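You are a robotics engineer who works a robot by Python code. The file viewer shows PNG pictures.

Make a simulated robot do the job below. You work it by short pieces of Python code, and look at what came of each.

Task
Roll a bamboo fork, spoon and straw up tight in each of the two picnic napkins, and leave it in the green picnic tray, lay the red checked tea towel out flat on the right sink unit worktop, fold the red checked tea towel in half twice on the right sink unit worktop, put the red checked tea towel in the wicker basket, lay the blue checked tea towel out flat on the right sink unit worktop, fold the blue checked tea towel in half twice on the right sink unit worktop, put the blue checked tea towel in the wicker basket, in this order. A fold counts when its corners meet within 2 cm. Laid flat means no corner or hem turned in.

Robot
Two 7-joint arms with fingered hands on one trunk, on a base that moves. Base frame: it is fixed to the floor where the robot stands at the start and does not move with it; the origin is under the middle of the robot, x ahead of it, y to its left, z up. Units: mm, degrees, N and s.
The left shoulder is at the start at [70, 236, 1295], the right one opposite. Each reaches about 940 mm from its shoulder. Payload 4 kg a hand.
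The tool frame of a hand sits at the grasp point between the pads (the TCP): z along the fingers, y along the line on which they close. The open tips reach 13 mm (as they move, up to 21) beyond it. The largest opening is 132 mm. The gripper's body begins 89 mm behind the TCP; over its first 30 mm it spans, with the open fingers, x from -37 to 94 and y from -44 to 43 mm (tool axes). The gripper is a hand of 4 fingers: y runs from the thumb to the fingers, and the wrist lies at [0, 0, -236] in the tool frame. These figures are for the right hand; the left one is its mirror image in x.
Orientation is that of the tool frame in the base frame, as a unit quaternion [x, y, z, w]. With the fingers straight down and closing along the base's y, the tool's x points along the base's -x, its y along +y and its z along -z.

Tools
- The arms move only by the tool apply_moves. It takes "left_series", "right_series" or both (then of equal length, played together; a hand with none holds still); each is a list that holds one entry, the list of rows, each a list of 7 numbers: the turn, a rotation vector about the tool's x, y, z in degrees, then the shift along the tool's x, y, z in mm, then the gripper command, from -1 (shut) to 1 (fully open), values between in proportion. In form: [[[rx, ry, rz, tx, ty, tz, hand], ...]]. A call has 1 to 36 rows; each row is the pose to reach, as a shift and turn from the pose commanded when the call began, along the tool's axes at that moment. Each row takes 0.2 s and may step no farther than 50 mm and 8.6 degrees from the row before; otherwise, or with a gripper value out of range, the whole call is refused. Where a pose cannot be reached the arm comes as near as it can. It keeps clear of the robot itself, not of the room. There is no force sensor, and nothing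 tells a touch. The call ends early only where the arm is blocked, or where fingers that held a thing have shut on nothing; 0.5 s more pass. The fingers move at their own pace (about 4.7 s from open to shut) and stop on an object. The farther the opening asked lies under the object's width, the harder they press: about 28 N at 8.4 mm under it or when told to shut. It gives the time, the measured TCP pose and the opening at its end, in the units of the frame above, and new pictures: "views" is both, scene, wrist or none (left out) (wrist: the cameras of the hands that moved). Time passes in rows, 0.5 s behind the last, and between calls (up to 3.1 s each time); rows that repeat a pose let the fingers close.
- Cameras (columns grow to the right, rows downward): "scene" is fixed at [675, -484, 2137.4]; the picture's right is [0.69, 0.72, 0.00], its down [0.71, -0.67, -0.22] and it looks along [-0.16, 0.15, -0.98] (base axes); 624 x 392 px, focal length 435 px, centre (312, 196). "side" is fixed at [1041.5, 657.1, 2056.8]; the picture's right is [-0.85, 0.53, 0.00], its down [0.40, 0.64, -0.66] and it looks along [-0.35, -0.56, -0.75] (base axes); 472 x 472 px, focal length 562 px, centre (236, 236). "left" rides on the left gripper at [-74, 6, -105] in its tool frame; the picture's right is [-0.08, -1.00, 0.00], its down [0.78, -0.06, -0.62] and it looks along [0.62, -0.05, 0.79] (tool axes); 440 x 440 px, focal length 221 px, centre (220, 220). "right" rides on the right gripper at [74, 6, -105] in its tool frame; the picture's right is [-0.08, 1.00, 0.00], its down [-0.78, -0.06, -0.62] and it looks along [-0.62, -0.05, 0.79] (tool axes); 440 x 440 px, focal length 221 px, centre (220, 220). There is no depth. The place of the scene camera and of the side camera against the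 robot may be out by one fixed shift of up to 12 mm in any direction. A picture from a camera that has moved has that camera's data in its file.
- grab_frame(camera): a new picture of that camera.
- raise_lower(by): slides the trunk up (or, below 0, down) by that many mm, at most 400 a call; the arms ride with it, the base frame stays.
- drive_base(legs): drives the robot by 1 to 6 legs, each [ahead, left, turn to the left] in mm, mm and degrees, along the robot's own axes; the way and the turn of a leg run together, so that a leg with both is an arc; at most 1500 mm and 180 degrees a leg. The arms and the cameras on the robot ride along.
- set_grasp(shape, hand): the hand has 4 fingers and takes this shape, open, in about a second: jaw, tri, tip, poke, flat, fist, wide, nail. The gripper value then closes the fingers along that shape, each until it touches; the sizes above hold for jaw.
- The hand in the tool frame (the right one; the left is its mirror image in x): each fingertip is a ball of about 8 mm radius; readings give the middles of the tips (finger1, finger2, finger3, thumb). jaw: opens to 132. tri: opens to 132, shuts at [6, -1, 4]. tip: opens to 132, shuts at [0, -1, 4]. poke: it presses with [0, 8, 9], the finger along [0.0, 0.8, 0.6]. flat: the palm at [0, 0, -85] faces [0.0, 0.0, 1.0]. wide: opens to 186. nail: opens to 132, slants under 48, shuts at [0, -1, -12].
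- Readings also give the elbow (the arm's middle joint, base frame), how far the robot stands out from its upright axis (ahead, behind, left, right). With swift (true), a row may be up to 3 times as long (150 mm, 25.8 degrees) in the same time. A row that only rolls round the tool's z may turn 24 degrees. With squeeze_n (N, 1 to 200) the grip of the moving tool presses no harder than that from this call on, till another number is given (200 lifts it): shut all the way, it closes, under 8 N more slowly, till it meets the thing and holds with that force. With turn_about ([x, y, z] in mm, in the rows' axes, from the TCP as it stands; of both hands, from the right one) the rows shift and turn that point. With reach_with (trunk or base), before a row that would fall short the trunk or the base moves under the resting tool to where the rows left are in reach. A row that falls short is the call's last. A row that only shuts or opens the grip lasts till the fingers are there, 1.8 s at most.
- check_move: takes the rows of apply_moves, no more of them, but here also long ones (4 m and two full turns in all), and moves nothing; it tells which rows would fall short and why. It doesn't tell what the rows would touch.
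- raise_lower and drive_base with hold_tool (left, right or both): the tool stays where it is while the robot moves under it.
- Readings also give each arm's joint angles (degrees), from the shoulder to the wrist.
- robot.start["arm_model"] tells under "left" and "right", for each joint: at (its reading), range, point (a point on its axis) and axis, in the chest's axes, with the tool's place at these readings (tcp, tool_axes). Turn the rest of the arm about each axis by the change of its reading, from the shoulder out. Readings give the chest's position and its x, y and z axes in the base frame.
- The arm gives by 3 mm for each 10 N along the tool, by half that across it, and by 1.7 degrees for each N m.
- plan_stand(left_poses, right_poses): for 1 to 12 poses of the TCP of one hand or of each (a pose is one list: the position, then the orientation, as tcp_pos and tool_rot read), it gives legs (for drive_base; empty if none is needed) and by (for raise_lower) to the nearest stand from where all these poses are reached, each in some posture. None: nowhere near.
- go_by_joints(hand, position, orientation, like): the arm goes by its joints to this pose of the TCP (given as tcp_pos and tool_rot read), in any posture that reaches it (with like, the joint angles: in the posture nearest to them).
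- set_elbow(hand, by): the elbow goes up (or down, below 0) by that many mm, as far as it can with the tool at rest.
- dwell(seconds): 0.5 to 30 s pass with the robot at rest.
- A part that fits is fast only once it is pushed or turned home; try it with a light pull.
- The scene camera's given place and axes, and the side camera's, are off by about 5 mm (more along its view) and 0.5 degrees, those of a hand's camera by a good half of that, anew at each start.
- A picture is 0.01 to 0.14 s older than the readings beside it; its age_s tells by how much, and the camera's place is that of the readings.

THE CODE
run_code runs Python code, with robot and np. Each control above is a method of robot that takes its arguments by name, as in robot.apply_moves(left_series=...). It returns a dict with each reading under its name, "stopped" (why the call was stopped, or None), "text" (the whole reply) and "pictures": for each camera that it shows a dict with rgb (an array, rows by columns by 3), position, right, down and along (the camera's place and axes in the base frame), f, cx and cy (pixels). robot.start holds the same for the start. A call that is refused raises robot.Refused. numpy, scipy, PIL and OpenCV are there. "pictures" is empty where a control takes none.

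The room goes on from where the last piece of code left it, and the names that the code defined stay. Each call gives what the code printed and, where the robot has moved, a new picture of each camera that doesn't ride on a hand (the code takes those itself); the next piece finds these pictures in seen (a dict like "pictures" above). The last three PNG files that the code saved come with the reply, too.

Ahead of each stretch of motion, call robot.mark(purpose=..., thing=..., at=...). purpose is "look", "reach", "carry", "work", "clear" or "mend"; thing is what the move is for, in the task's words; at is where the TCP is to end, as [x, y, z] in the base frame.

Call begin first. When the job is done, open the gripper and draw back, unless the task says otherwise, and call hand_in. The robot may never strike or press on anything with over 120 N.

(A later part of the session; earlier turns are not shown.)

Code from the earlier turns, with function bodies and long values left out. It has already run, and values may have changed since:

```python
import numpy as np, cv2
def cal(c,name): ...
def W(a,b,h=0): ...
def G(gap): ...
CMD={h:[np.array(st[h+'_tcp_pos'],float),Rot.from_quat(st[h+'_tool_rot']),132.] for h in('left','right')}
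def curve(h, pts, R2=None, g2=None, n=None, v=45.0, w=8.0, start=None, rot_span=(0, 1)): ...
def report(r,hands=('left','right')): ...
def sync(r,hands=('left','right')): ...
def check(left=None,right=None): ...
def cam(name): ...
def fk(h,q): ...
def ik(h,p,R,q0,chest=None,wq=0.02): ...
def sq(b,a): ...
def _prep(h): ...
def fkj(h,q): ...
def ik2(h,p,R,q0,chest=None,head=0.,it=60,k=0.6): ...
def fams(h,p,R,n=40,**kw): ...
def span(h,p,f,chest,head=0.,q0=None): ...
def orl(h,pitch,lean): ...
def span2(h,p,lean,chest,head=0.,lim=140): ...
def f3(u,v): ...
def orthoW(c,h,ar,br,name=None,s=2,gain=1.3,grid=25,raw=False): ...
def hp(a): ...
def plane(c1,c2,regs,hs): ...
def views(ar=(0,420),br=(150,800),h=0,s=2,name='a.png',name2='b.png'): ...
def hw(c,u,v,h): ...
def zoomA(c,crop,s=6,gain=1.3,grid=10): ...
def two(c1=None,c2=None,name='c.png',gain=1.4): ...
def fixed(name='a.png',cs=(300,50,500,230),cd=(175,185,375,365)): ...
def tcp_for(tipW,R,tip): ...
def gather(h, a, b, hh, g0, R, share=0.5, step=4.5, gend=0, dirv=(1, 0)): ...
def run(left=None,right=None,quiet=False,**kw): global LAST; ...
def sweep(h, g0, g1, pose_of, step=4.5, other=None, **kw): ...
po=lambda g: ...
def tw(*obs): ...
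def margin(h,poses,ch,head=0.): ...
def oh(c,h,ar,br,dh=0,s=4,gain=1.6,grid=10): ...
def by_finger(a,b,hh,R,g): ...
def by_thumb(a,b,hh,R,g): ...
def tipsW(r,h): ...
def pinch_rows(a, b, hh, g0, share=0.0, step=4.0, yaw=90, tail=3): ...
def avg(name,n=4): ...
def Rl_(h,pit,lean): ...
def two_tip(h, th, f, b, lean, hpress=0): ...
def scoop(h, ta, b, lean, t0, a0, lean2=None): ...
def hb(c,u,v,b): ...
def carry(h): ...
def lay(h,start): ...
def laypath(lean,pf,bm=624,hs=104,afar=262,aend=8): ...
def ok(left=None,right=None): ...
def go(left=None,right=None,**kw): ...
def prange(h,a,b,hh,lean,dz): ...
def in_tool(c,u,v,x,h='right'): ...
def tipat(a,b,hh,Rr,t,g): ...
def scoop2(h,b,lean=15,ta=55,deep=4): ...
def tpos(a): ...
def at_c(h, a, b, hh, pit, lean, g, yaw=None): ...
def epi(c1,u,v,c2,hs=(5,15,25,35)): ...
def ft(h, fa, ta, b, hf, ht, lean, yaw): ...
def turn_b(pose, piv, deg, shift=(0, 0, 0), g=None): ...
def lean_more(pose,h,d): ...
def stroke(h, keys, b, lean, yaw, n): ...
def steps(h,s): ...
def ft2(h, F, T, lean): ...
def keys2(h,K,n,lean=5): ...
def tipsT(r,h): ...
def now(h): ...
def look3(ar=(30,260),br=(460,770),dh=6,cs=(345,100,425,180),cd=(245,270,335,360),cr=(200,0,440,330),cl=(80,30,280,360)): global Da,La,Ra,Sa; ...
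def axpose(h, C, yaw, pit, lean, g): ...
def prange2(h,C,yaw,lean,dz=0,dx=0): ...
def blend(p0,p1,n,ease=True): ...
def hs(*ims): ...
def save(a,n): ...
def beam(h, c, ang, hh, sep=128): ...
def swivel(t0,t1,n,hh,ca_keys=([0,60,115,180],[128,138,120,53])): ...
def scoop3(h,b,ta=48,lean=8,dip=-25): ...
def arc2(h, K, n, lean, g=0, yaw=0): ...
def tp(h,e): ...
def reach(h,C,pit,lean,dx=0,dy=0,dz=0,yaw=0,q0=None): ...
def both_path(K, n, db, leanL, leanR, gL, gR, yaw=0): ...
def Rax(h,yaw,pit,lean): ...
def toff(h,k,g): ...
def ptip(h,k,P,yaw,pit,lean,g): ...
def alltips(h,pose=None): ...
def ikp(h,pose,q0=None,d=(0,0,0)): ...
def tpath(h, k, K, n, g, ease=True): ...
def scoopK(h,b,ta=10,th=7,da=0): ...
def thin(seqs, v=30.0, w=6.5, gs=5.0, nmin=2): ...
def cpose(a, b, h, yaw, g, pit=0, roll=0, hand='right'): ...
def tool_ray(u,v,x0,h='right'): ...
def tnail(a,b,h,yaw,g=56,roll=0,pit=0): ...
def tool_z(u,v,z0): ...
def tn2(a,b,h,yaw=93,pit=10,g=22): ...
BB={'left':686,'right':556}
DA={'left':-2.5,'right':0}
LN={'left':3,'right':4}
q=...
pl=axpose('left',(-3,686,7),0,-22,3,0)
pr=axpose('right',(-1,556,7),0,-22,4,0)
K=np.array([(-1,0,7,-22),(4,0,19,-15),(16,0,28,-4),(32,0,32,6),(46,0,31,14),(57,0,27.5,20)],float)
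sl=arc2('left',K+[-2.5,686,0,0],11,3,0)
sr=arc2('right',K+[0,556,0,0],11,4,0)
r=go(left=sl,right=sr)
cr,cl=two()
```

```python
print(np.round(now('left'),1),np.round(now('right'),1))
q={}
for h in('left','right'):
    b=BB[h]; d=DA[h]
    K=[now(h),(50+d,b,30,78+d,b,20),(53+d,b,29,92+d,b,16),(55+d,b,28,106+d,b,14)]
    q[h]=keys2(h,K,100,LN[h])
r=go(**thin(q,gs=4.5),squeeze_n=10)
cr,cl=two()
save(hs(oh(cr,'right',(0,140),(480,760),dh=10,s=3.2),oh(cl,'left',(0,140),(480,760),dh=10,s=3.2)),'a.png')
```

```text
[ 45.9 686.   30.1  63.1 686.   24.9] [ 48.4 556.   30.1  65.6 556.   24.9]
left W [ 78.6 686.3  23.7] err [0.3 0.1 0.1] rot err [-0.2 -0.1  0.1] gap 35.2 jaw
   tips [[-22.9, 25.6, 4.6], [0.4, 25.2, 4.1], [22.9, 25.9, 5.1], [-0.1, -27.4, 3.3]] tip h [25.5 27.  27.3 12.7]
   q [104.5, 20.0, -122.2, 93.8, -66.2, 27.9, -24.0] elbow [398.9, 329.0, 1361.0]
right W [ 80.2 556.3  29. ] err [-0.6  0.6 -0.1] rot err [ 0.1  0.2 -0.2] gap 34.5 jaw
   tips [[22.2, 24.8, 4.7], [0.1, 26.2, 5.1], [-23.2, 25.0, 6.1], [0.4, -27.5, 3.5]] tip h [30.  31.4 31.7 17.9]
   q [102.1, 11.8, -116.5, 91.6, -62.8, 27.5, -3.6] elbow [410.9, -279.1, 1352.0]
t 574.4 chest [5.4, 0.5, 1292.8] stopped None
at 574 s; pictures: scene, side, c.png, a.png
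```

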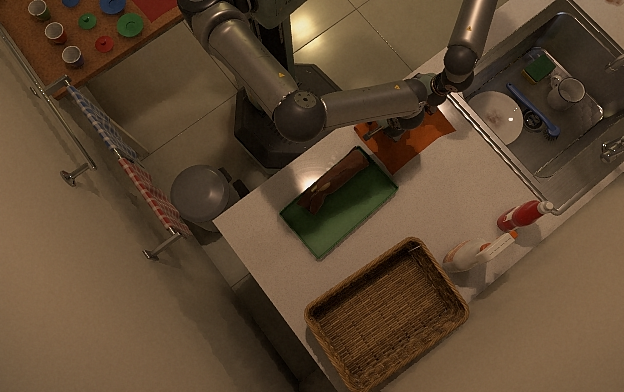

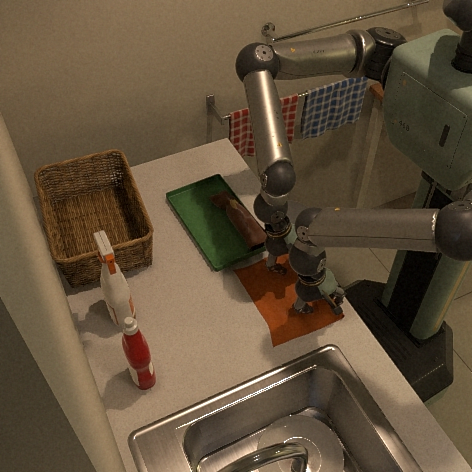

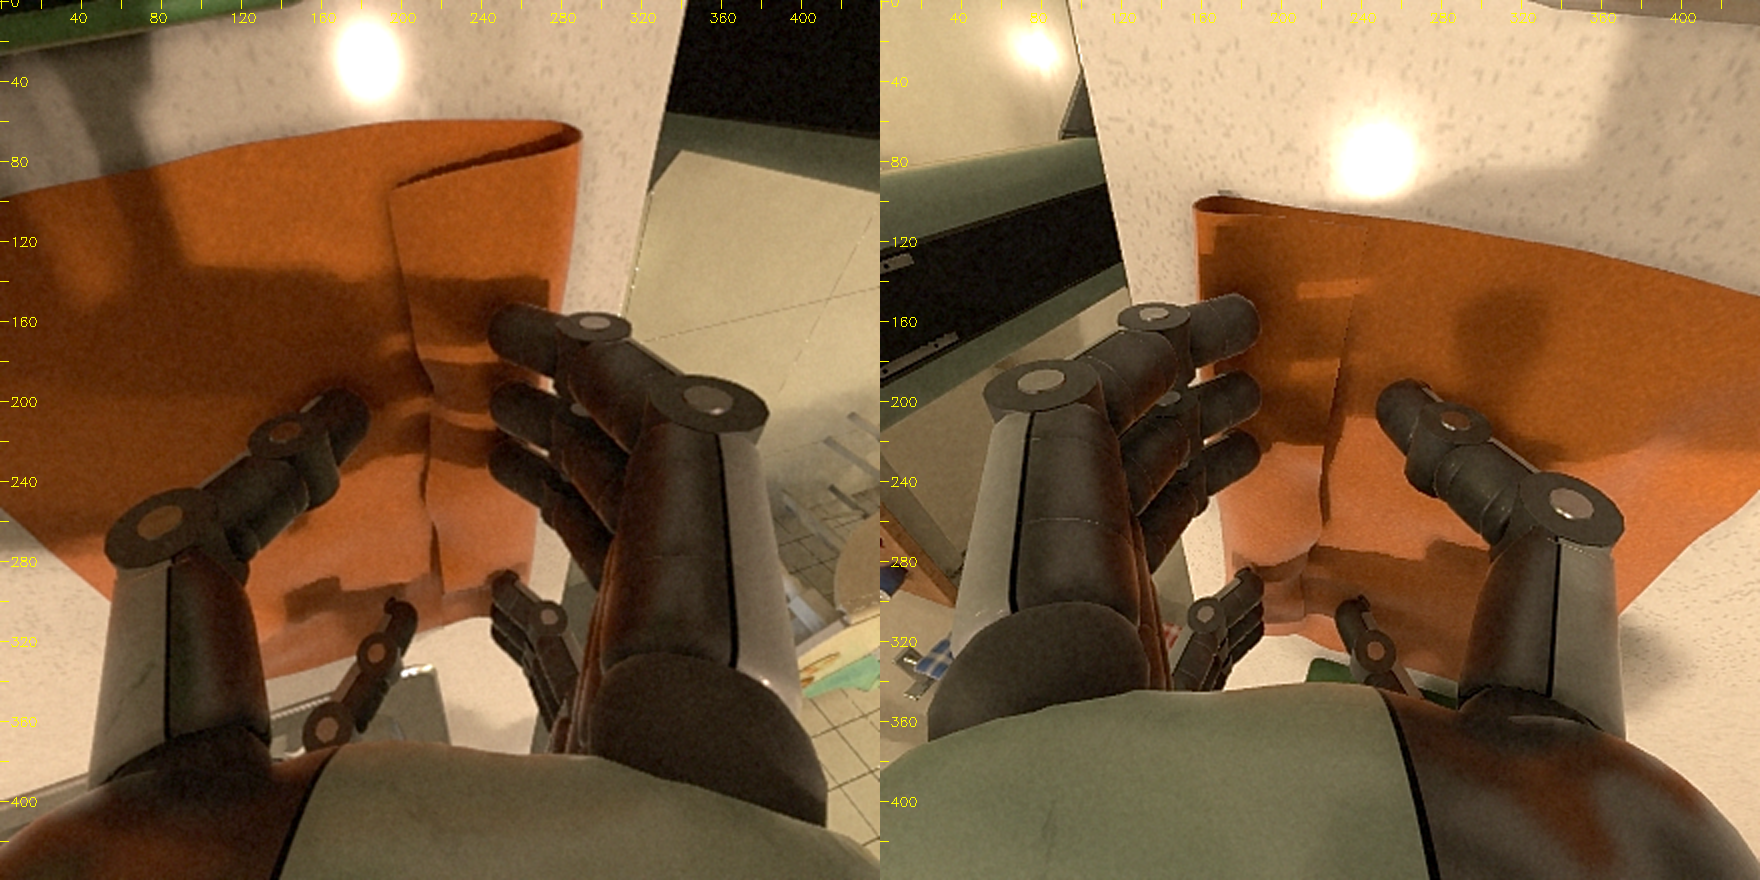

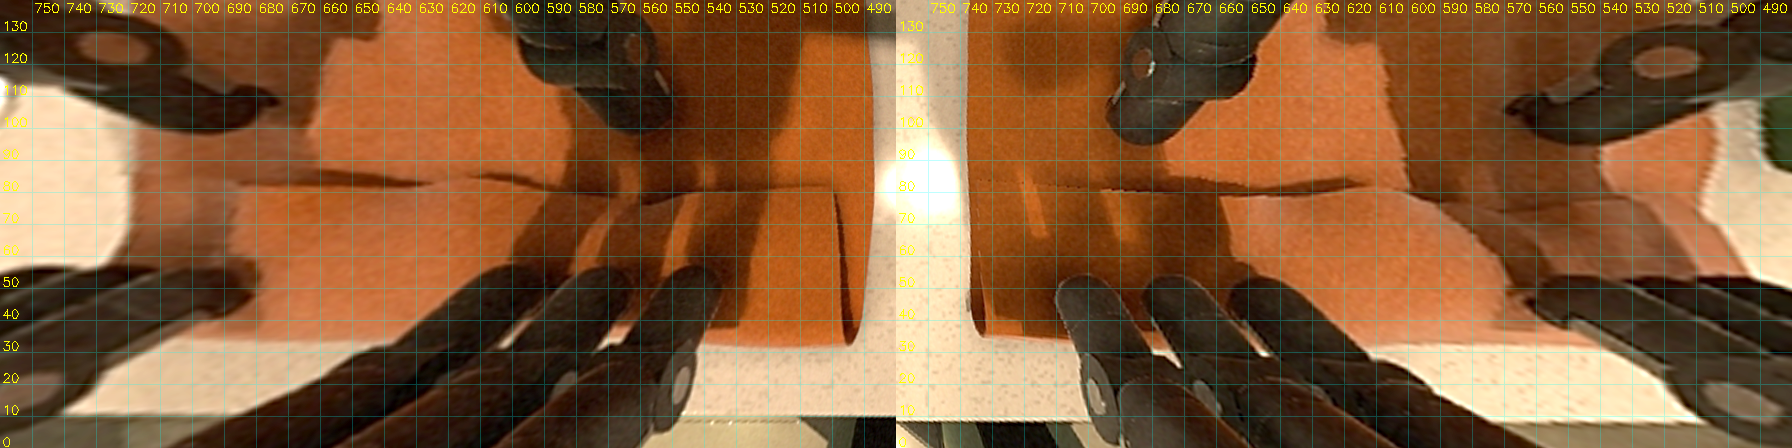

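```python
BB={'left':690,'right':586}; LN={'left':4,'right':4}
q={}
for h in('left','right'):
    b=BB[h]; d=DA[h]; n0=now(h); e=0.6 if h=='left' else 0
    K=[n0,(68+d,b+(n0[1]-b)*0.2,31,116+d,b+(n0[1]-b)*0.2,17),(77+d,b,19,118+d,b,9),(78+d,b,11.8+e,118+d,b,6.5+e)]
    q[h]=keys2(h,K,100,LN[h])
    q[h]+=[ft2(h,(f_+d,b,11.8+e),(118+d,b,6.5+e),LN[h]) for f_ in np.linspace(78,61,60)]
r=go(**thin(q,v=10,gs=3.5))
print(tipsT(r,'left'),tipsT(r,'right'))
cr,cl=two()
save(hs(oh(cr,'right',(0,140),(480,760),dh=10,s=3.2),oh(cl,'left',(0,140),(480,760),dh=10,s=3.2)),'a.png')
```

```text
left W [ 84.7 691.   15.1] err [-1.8  0.6  2.8] rot err [-0.1  0.1  0.2] gap 41.8 jaw
   tips [[-23.6, 27.4, 5.0], [0.0, 28.2, 5.1], [23.2, 28.2, 5.3], [0.2, -30.2, 3.4]] tip h [11.5 13.2 14.6  8.4]
   q [105.2, 25.3, -122.2, 102.6, -60.5, 15.4, -20.0] elbow [387.9, 359.9, 1362.9]
right W [ 85.8 586.9  18.6] err [-3.2  1.2  1.4] rot err [ 0.2  0.  -0.3] gap 39.6 jaw
   tips [[23.1, 27.0, 5.1], [-0.1, 27.5, 4.7], [-23.6, 26.7, 4.4], [-0.5, -29.4, 3.4]] tip h [14.8 16.9 18.7 12.1]
   q [101.8, 8.5, -115.6, 94.8, -61.0, 15.5, 2.4] elbow [412.9, -259.1, 1351.1]
t 577.1 chest [2.7, 0.5, 1293.5] stopped None
[[ 56.8 714.3  13.5]
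 [ 56.1 690.7  15.2]
 [ 56.2 667.6  16.6]
 [114.3 690.4  10.4]] [[ 58.4 564.   11.3]
 [ 58.  587.1  13.4]
 [ 58.9 610.6  15.2]
 [114.7 587.7   8.6]]
at 577 s; pictures: scene, side, c.png, a.png
```

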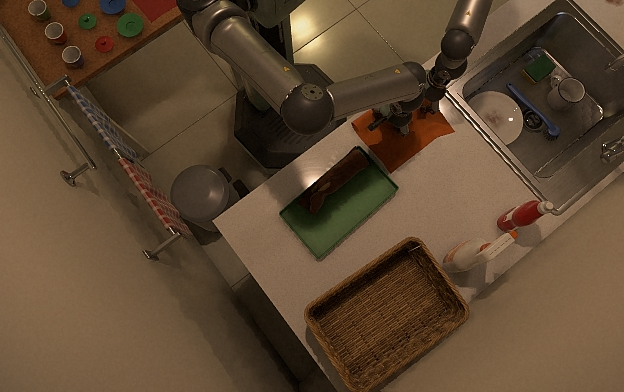

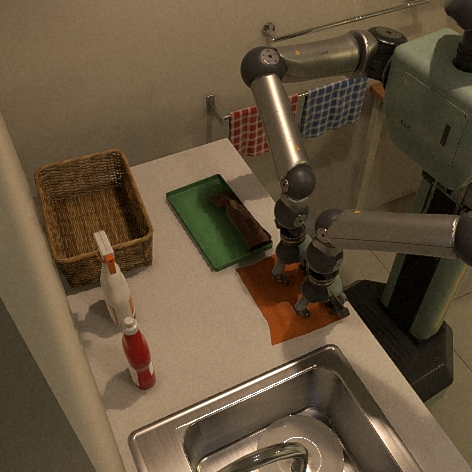

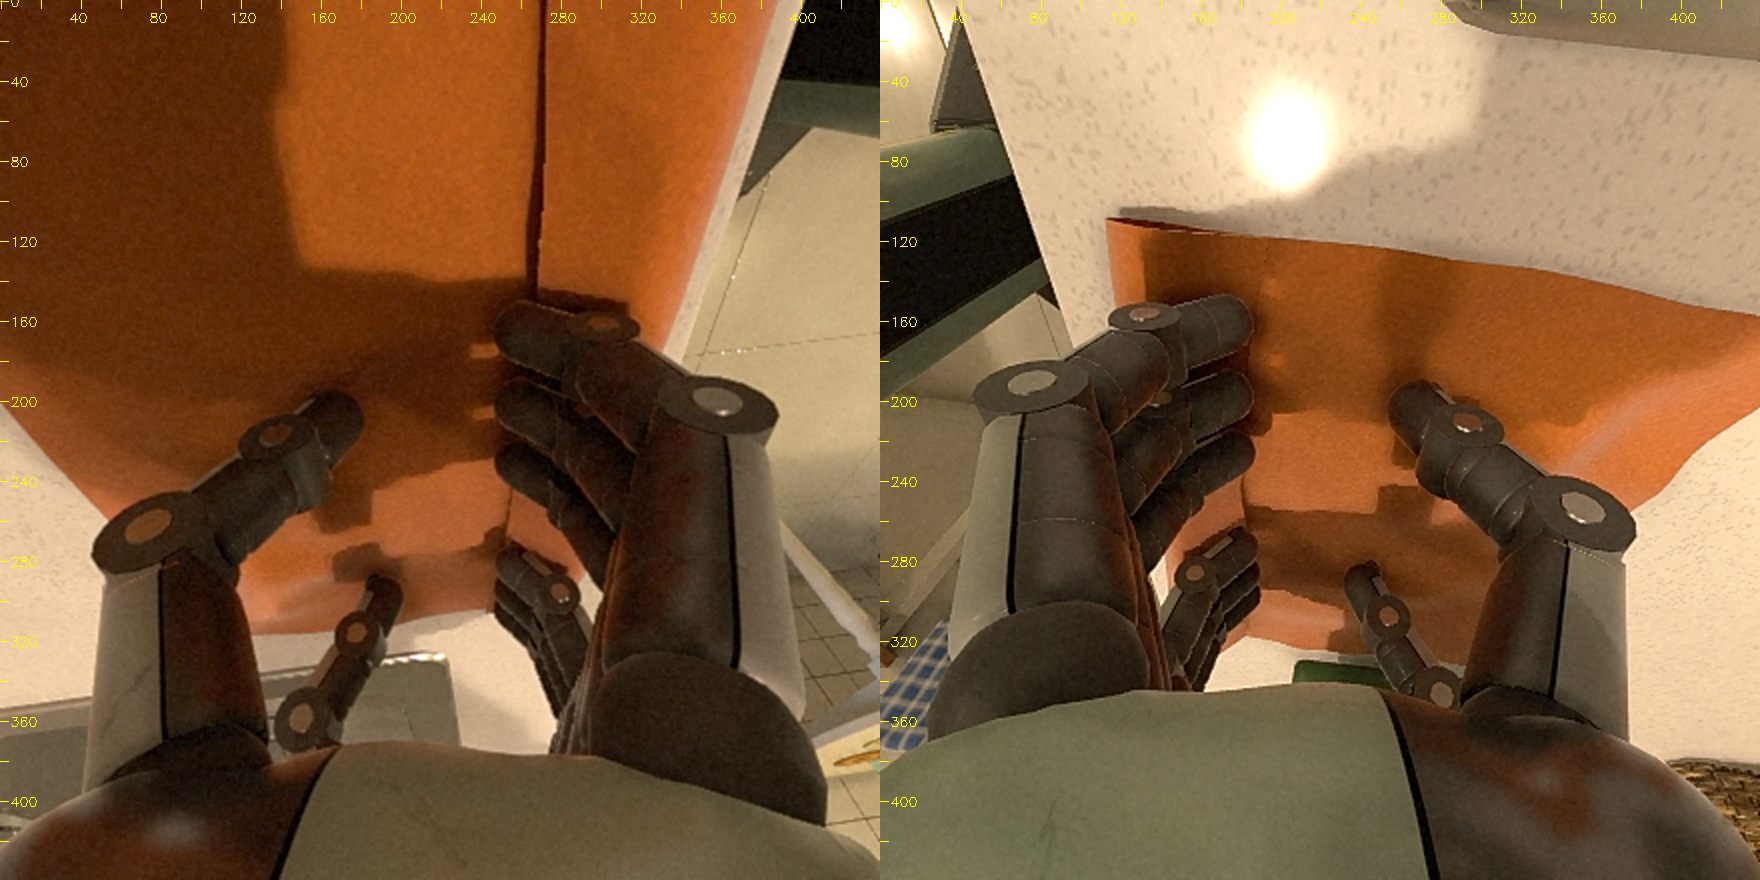

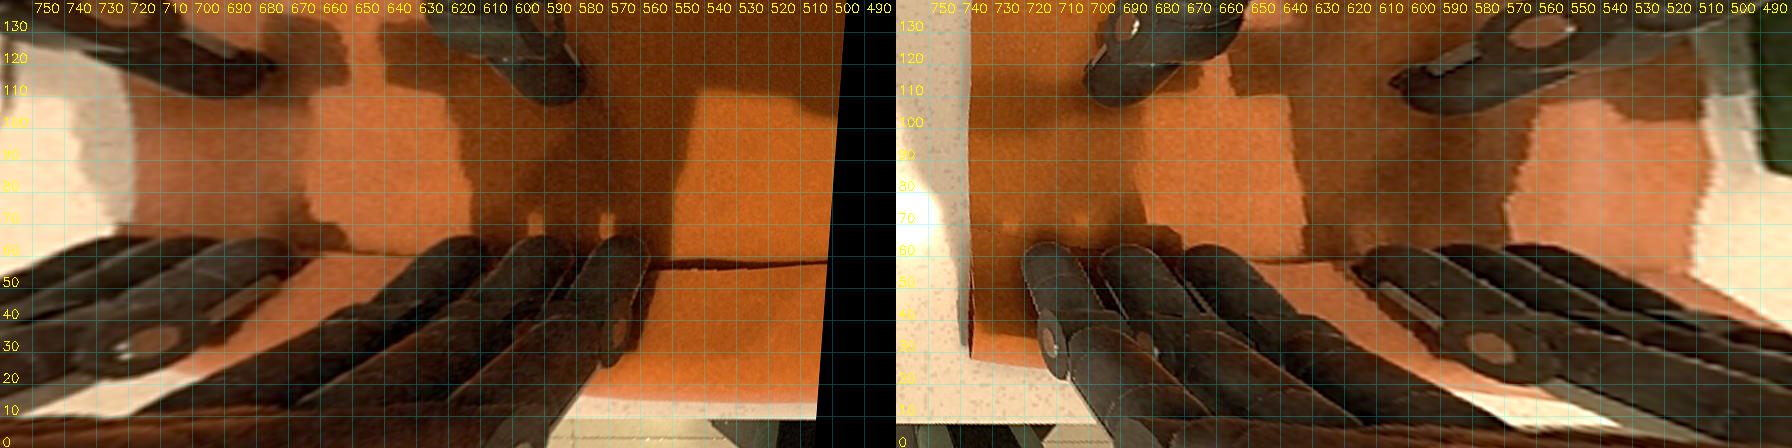

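```python
robot.mark(purpose='reach',thing='orange picnic napkin',at=[float(x) for x in W(146,620,10)])
pl=axpose('left',(60,800,95),0,0,8,45)
sl=curve('left',[W(90,692,70),W(70,760,100),pl[0]],pl[1],45,n=16)
pr=beam('right',(146,620),-90,24)
sr=curve('right',[W(90,586,60),W(135,605,65),pr[0]],pr[1],pr[2],n=16,rot_span=(0.15,1))
r=go(left=sl,right=sr)
Sa=cal(avg('scene'),'scene'); Da=cal(avg('side'),'side')
save(hs(orthoW(Sa,3,(-30,280),(440,800),s=2.4,gain=1.7,grid=25),orthoW(Da,3,(-30,280),(440,800),s=2.4,gain=1.5,grid=25)),'b.png')
cr,cl=two()
```

```text
left W [ 58.9 801.6  97.4] err [-0.1  1.  -0.1] rot err [-0.2  0.   0. ] gap 45.3 jaw
   tips [[-23.2, 30.1, 5.4], [0.3, 31.0, 4.9], [23.0, 29.6, 4.8], [0.0, -30.4, 3.2]] tip h [88.9 92.7 96.  94.1]
   q [119.2, 49.8, -123.8, 117.6, -65.0, 15.5, -30.0] elbow [291.1, 484.0, 1397.9]
right W [145.7 622.   32.7] err [-0.3  1.1  0.7] rot err [ 0.1 -0.2 -0.1] gap 110.2 jaw
   tips [[22.6, 62.9, 5.7], [0.1, 63.1, 6.5], [-23.2, 61.7, 6.1], [-0.3, -63.8, 4.2]] tip h [27.3 26.6 27.1 28.1]
   q [99.5, 0.0, -111.5, 78.8, -70.1, 13.0, 85.0] elbow [414.0, -205.9, 1341.2]
t 582.0 chest [4.9, 1.7, 1294.5] stopped None
at 582 s; pictures: scene, side, b.png, c.png
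```

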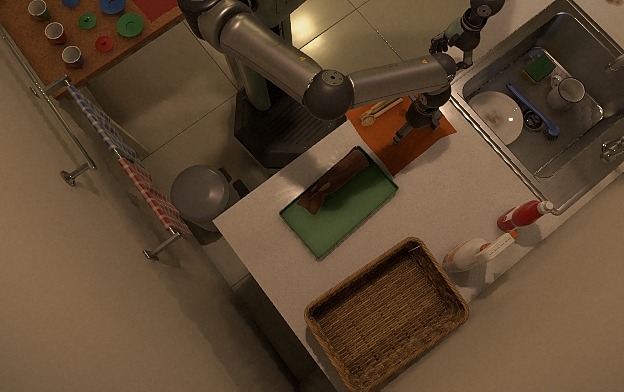

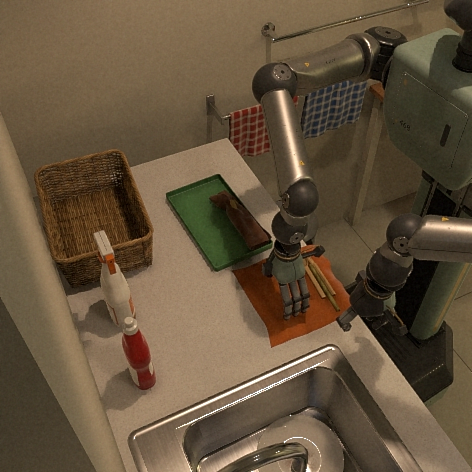

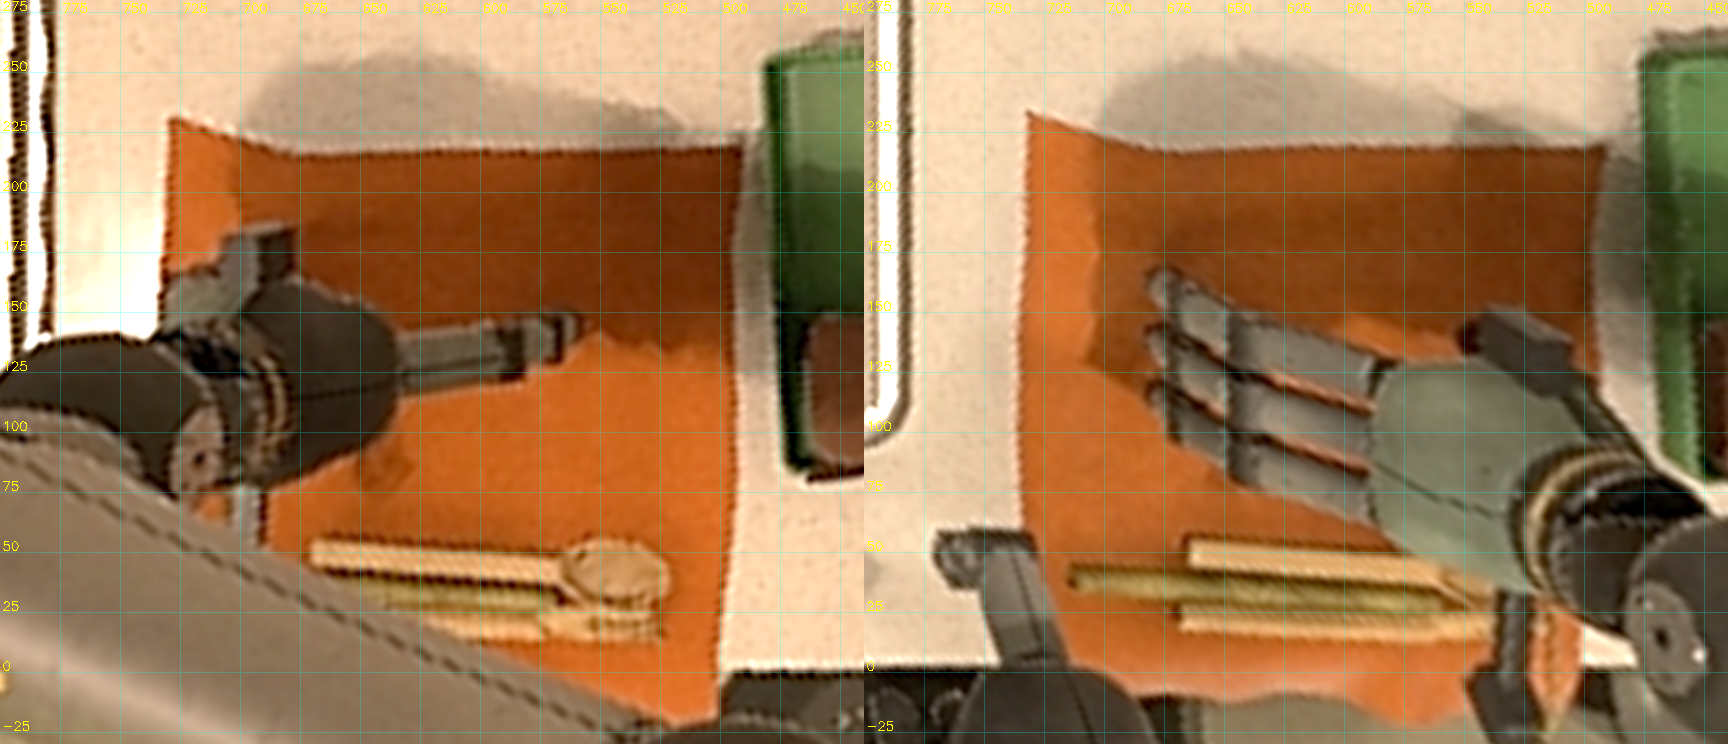

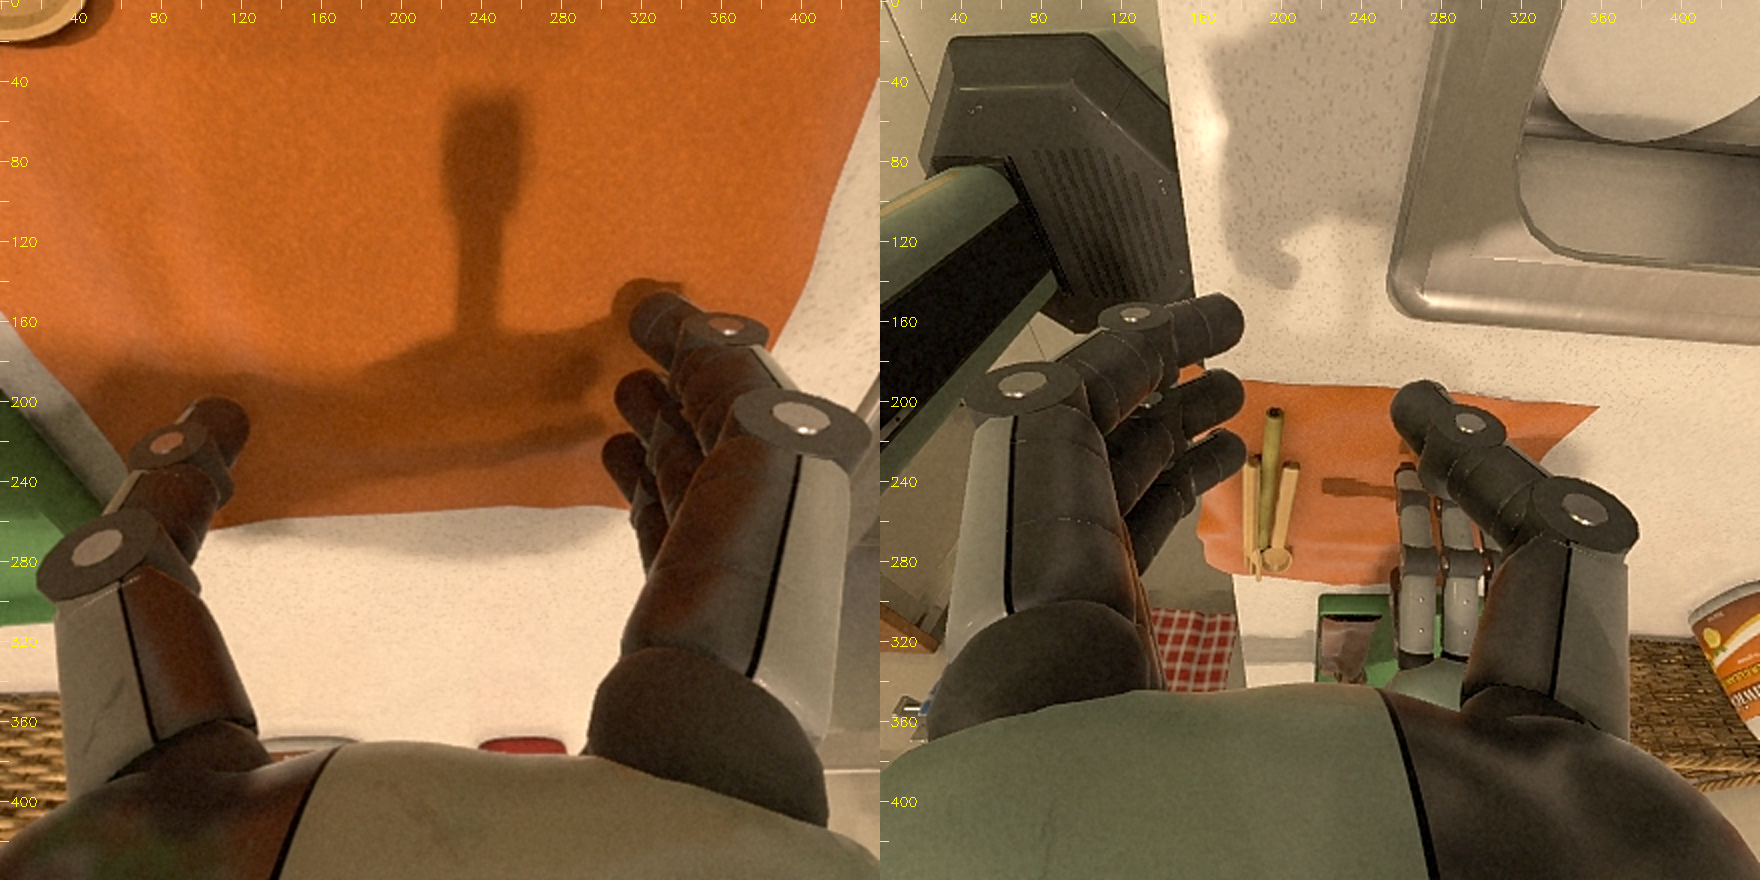

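```python
robot.mark(purpose='mend',thing='orange picnic napkin',at=[float(x) for x in W(172,620,10)])
sr=blend(CMD['right'],beam('right',(146,620),-90,5.6),3)
sr+=blend(sr[-1],beam('right',(174,620),-90,5.6),5)
p=ft2('right',(12,603,26),(100,603,42),0)
sr+=curve('right',[W(174,620,55),W(90,608,70),p[0]],p[1],p[2],n=11,start=sr[-1],rot_span=(0.1,0.95))
r=go(right=sr)
if r:
    ca=avg('right'); cb=avg('left')
    save(hs(oh(ca,'right',(-20,130),(480,760),dh=7,s=3.2),oh(cb,'left',(-20,130),(480,760),dh=7,s=3.2)),'a.png')
    cr,cl=two(ca,cb)
```

```text
right W [ 52.9 603.5  42.2] err [-1.4  0.5  0.4] rot err [-0.1  0.2 -0.1] gap 71.7 jaw
   tips [[23.0, 44.0, 5.3], [-0.5, 43.0, 4.8], [-22.9, 43.2, 5.0], [-1.1, -45.0, 4.6]] tip h [29.7 30.3 30.  45.2]
   q [113.5, -1.7, -120.1, 109.7, -57.9, 3.6, 24.1] elbow [393.8, -197.8, 1417.9]
t 587.2 chest [4.4, 1.8, 1294.1] stopped None
at 587 s; pictures: scene, side, a.png, c.png
```

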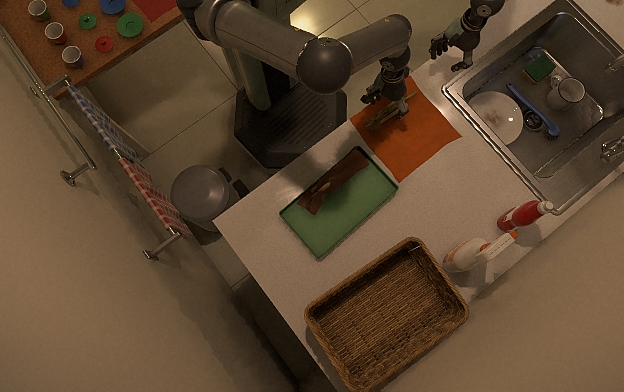

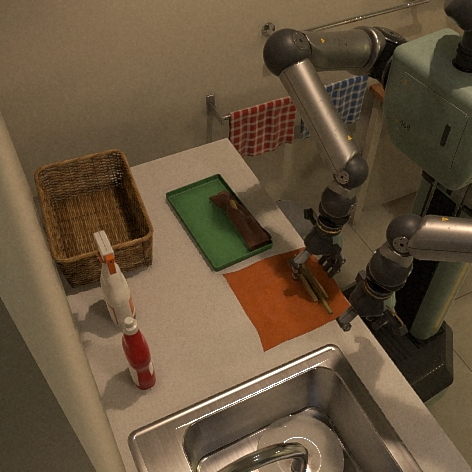

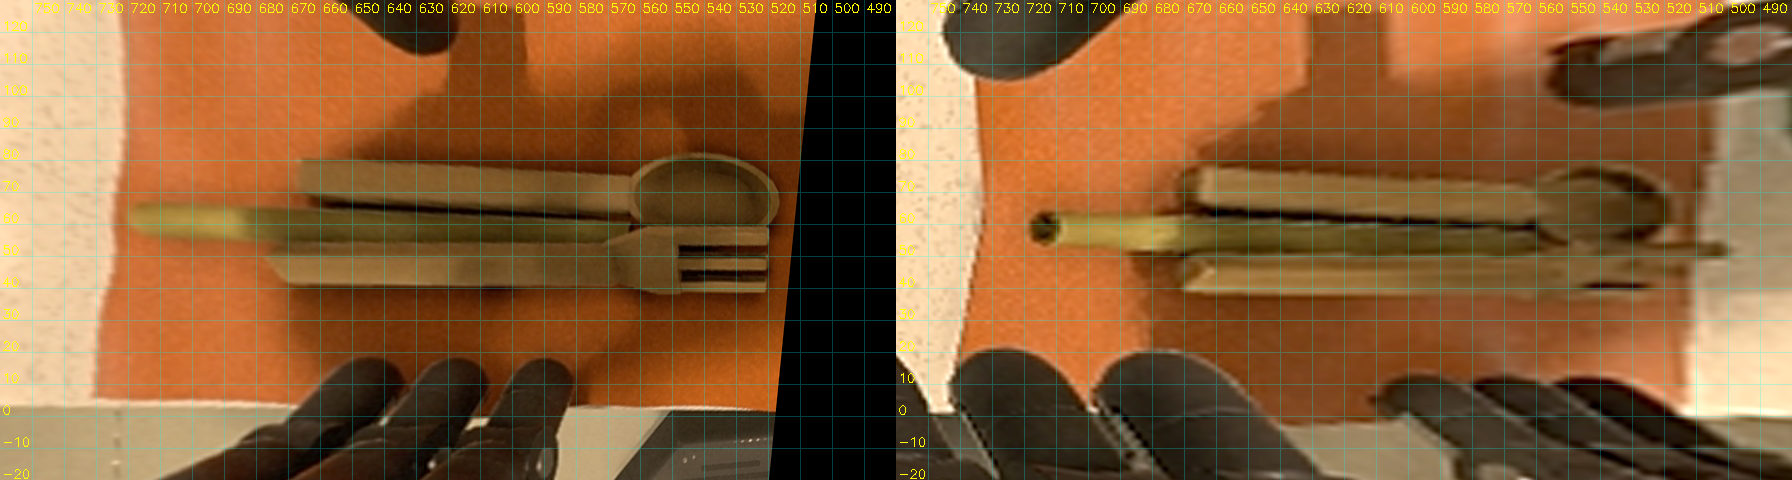

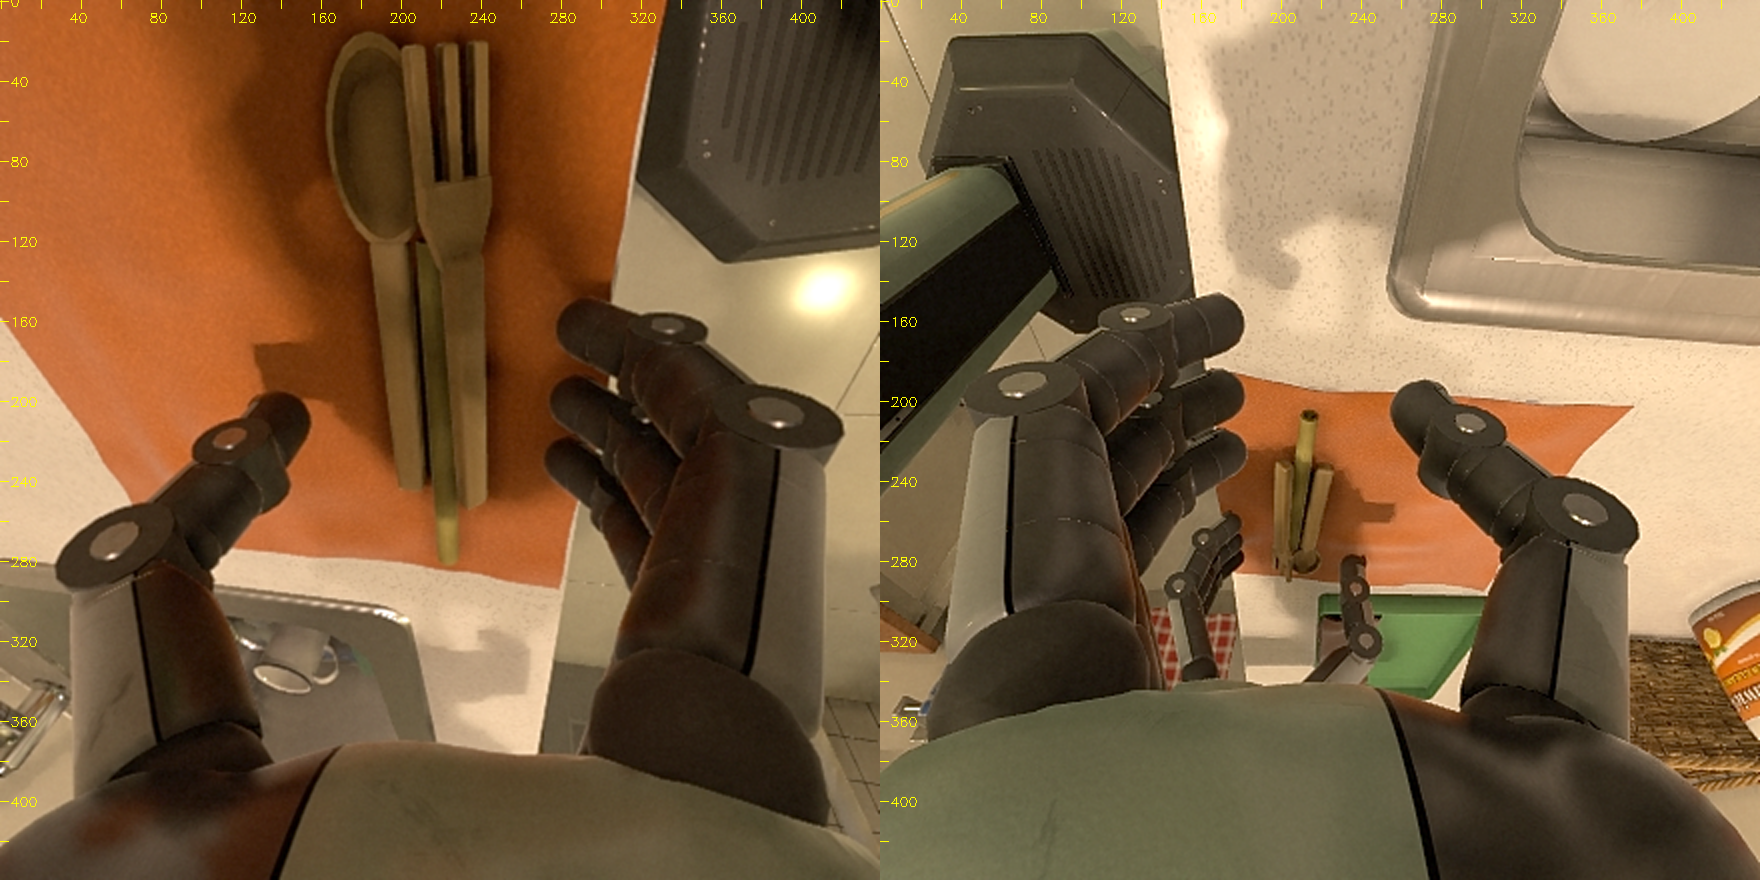

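```python
sr=keys2('right',[now('right'),(20,603,14,108,603,32),(30,603,11.3,116,603,30),(59,603,11.3,140,603,30)],100,0)
r=go(**thin({'right':sr},v=9,gs=4),quiet=True)
BB={'left':686,'right':556}; LN={'left':3,'right':4}
q={}
h='right'; b=556
q[h]=keys2(h,[now(h),(45,598,22,122,598,38),(-8,570,32,56,570,42),(-18,b,6,36,b,20),(-13,b,-9.5,34,b,6.3)],150,(0,4))
h='left'; b=686; d=-2.5
q[h]=keys2(h,[now(h),(0,745,65,58,745,72),(-18+d,700,32,42+d,700,44),(-18+d,b,6,36+d,b,20),(-13+d,b,-9.5,35+d,b,6.6)],150,(8,3))
r=go(**thin(q,v=20,gs=5),squeeze_n=10,quiet=True)
if r:
    q={}
    for h in('left','right'):
        b=BB[h]; d=DA[h]; th=6.6 if h=='left' else 6.2
        K=[now(h),(-11+d,b,-9,26+d,b,th),(-11+d,b,-6.5,18+d,b,th),(-10.5+d,b,-2.5,12+d,b,th+0.7)]
        q[h]=keys2(h,K,150,LN[h])
    r=go(**thin(q,gs=4.2))
    cr,cl=two()
    save(hs(oh(cr,'right',(-30,110),(480,760),dh=8,s=3.2),oh(cl,'left',(-30,110),(480,760),dh=8,s=3.2)),'a.png')
```

```text
left W [ -3.9 686.4   5.3] err [0.4 0.1 1.1] rot err [ 0.4  0.2 -0.1] gap 9.5 jaw
   tips [[-23.3, 10.8, 5.3], [-0.5, 11.3, 5.6], [23.1, 11.4, 4.5], [0.1, -15.3, 2.6]] tip h [-4.8 -4.1 -1.9  8.6]
   q [104.1, 28.2, -126.4, 139.5, -60.6, -35.4, 7.6] elbow [382.9, 377.0, 1352.8]
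right W [ -1.5 556.3  10.2] err [0.2 0.7 0.6] rot err [-0.   0.  -0.2] gap 9.0 jaw
   tips [[22.7, 9.3, 5.1], [0.4, 9.9, 4.1], [-22.7, 11.4, 3.2], [-0.3, -9.3, 1.8]] tip h [ 0.7  2.9  4.7 11.8]
   q [111.2, -3.7, -123.9, 128.9, -60.5, -21.4, 42.1] elbow [398.2, -187.1, 1401.9]
t 594.2 chest [4.0, 0.8, 1293.5] stopped None
at 594 s; pictures: scene, side, c.png, a.png
```

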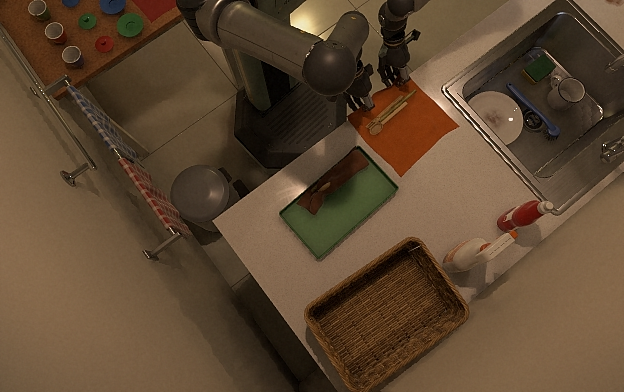

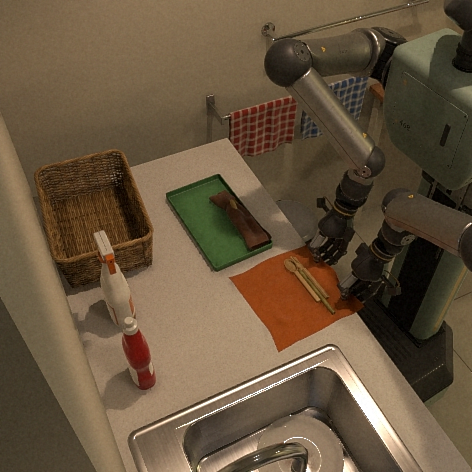

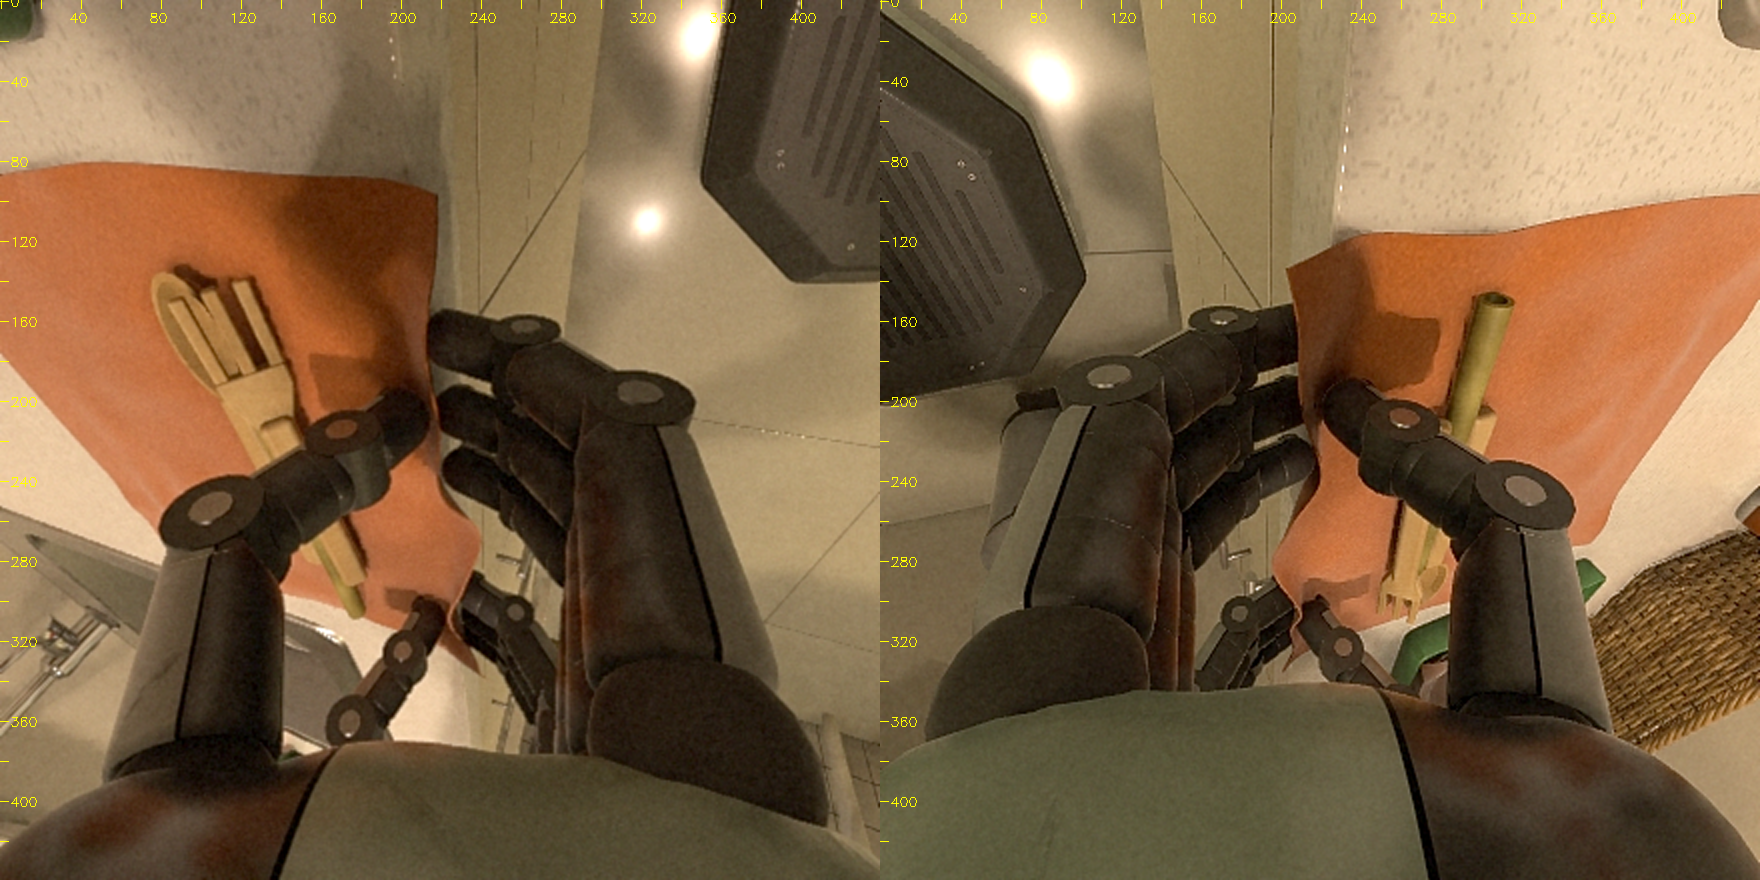

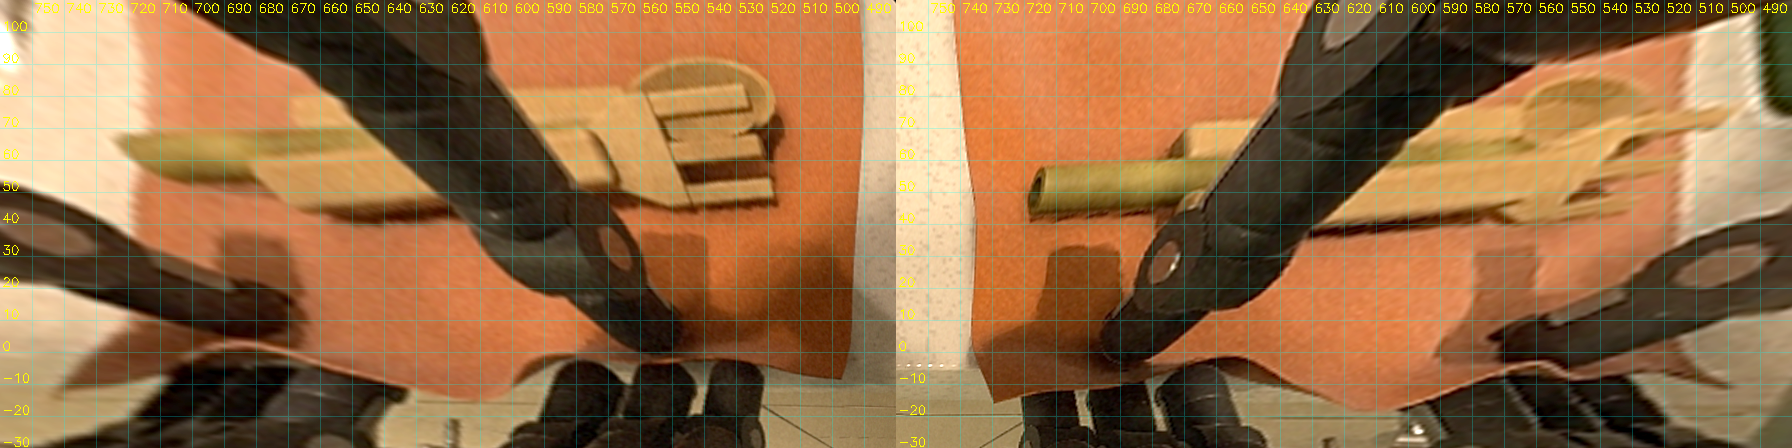

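```python
ca=avg('right'); cb=avg('left')
save(hs(zoomA(ca,(160,80,280,350),4,1.8,20),zoomA(cb,(160,80,280,350),4,1.8,20)),'a.png')
S,D=fixed(cs=(335,70,415,150),cd=(290,240,370,320),name='b.png')
```

```text
at 595 s; pictures: a.png, b.png
```

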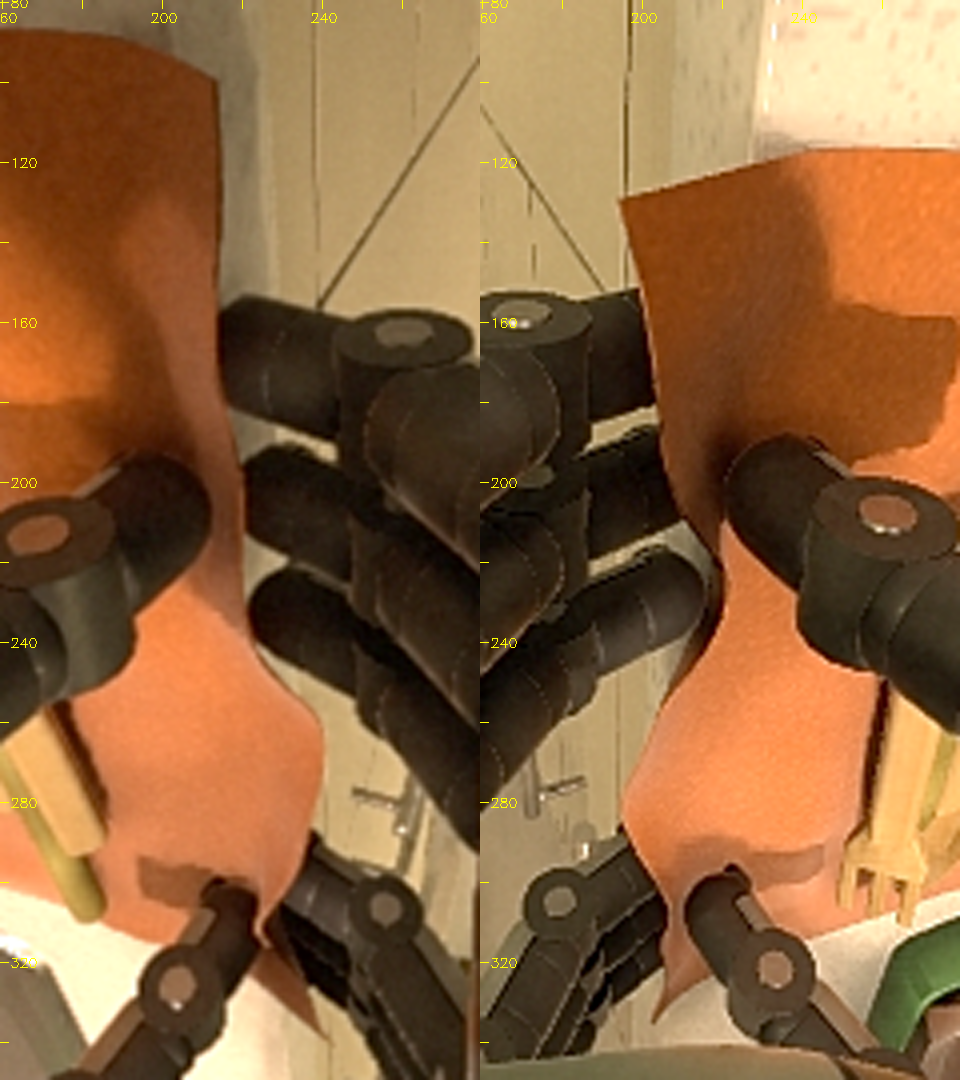

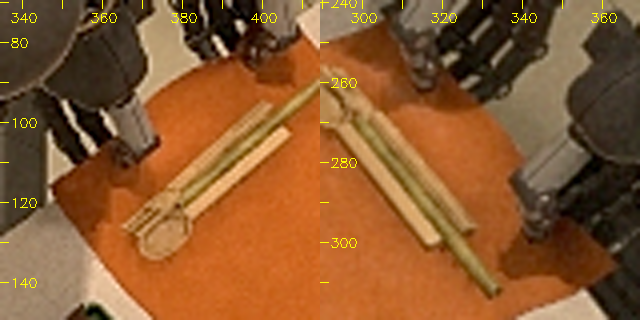

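```python
pl=axpose('left',(-3,686,7),0,-22,3,0); pr=axpose('right',(-1,556,7),0,-22,4,0)
r=go(left=blend(CMD['left'],pl,2)+[pl],right=blend(CMD['right'],pr,2)+[pr],squeeze_n=5,quiet=True)
robot.mark(purpose='work',thing='orange picnic napkin',at=[float(x) for x in W(86,556,36)])
K=np.array([(-1,0,7,-22),(5,0,24,-15),(22,0,38,-4),(46,0,43,6),(68,0,38,14),(86,0,30,20)],float)
KL=K+[-2.5,686,0,0]; KL[:,0]-=np.linspace(0,1.5,6); KL[-1,2]-=2
sl=arc2('left',KL,12,3,0); sr=arc2('right',K+[0,556,0,0],12,4,0)
r=go(left=sl,right=sr)
cr,cl=two()
save(hs(oh(cr,'right',(0,140),(480,760),dh=10,s=3.2),oh(cl,'left',(0,140),(480,760),dh=10,s=3.2)),'a.png')
```

```text
left W [ 83.5 687.5  30.2] err [ 0.9  1.3 -0.4] rot err [0.2 0.2 0. ] gap 3.1 jaw
   tips [[-23.5, 5.4, 4.2], [-0.7, 8.6, 5.3], [22.7, 4.6, 4.5], [0.2, -7.9, 1.4]] tip h [26.8 28.1 28.7 26.2]
   q [105.1, 17.6, -124.3, 89.1, -66.8, 34.0, -26.7] elbow [401.9, 316.1, 1364.9]
right W [ 86.3 556.3  38.6] err [-0.3  0.7  0.5] rot err [ 0.2  0.1 -0.1] gap 4.2 jaw
   tips [[24.1, 6.3, 4.7], [0.7, 8.8, 4.8], [-22.6, 8.2, 4.2], [-0.1, -8.7, 2.3]] tip h [34.8 37.  38.9 33.5]
   q [107.6, 8.3, -125.5, 89.0, -54.0, 37.6, -1.5] elbow [407.0, -260.0, 1382.1]
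t 600.4 chest [5.3, 0.4, 1293.4] stopped None
at 601 s; pictures: scene, side, c.png, a.png
```

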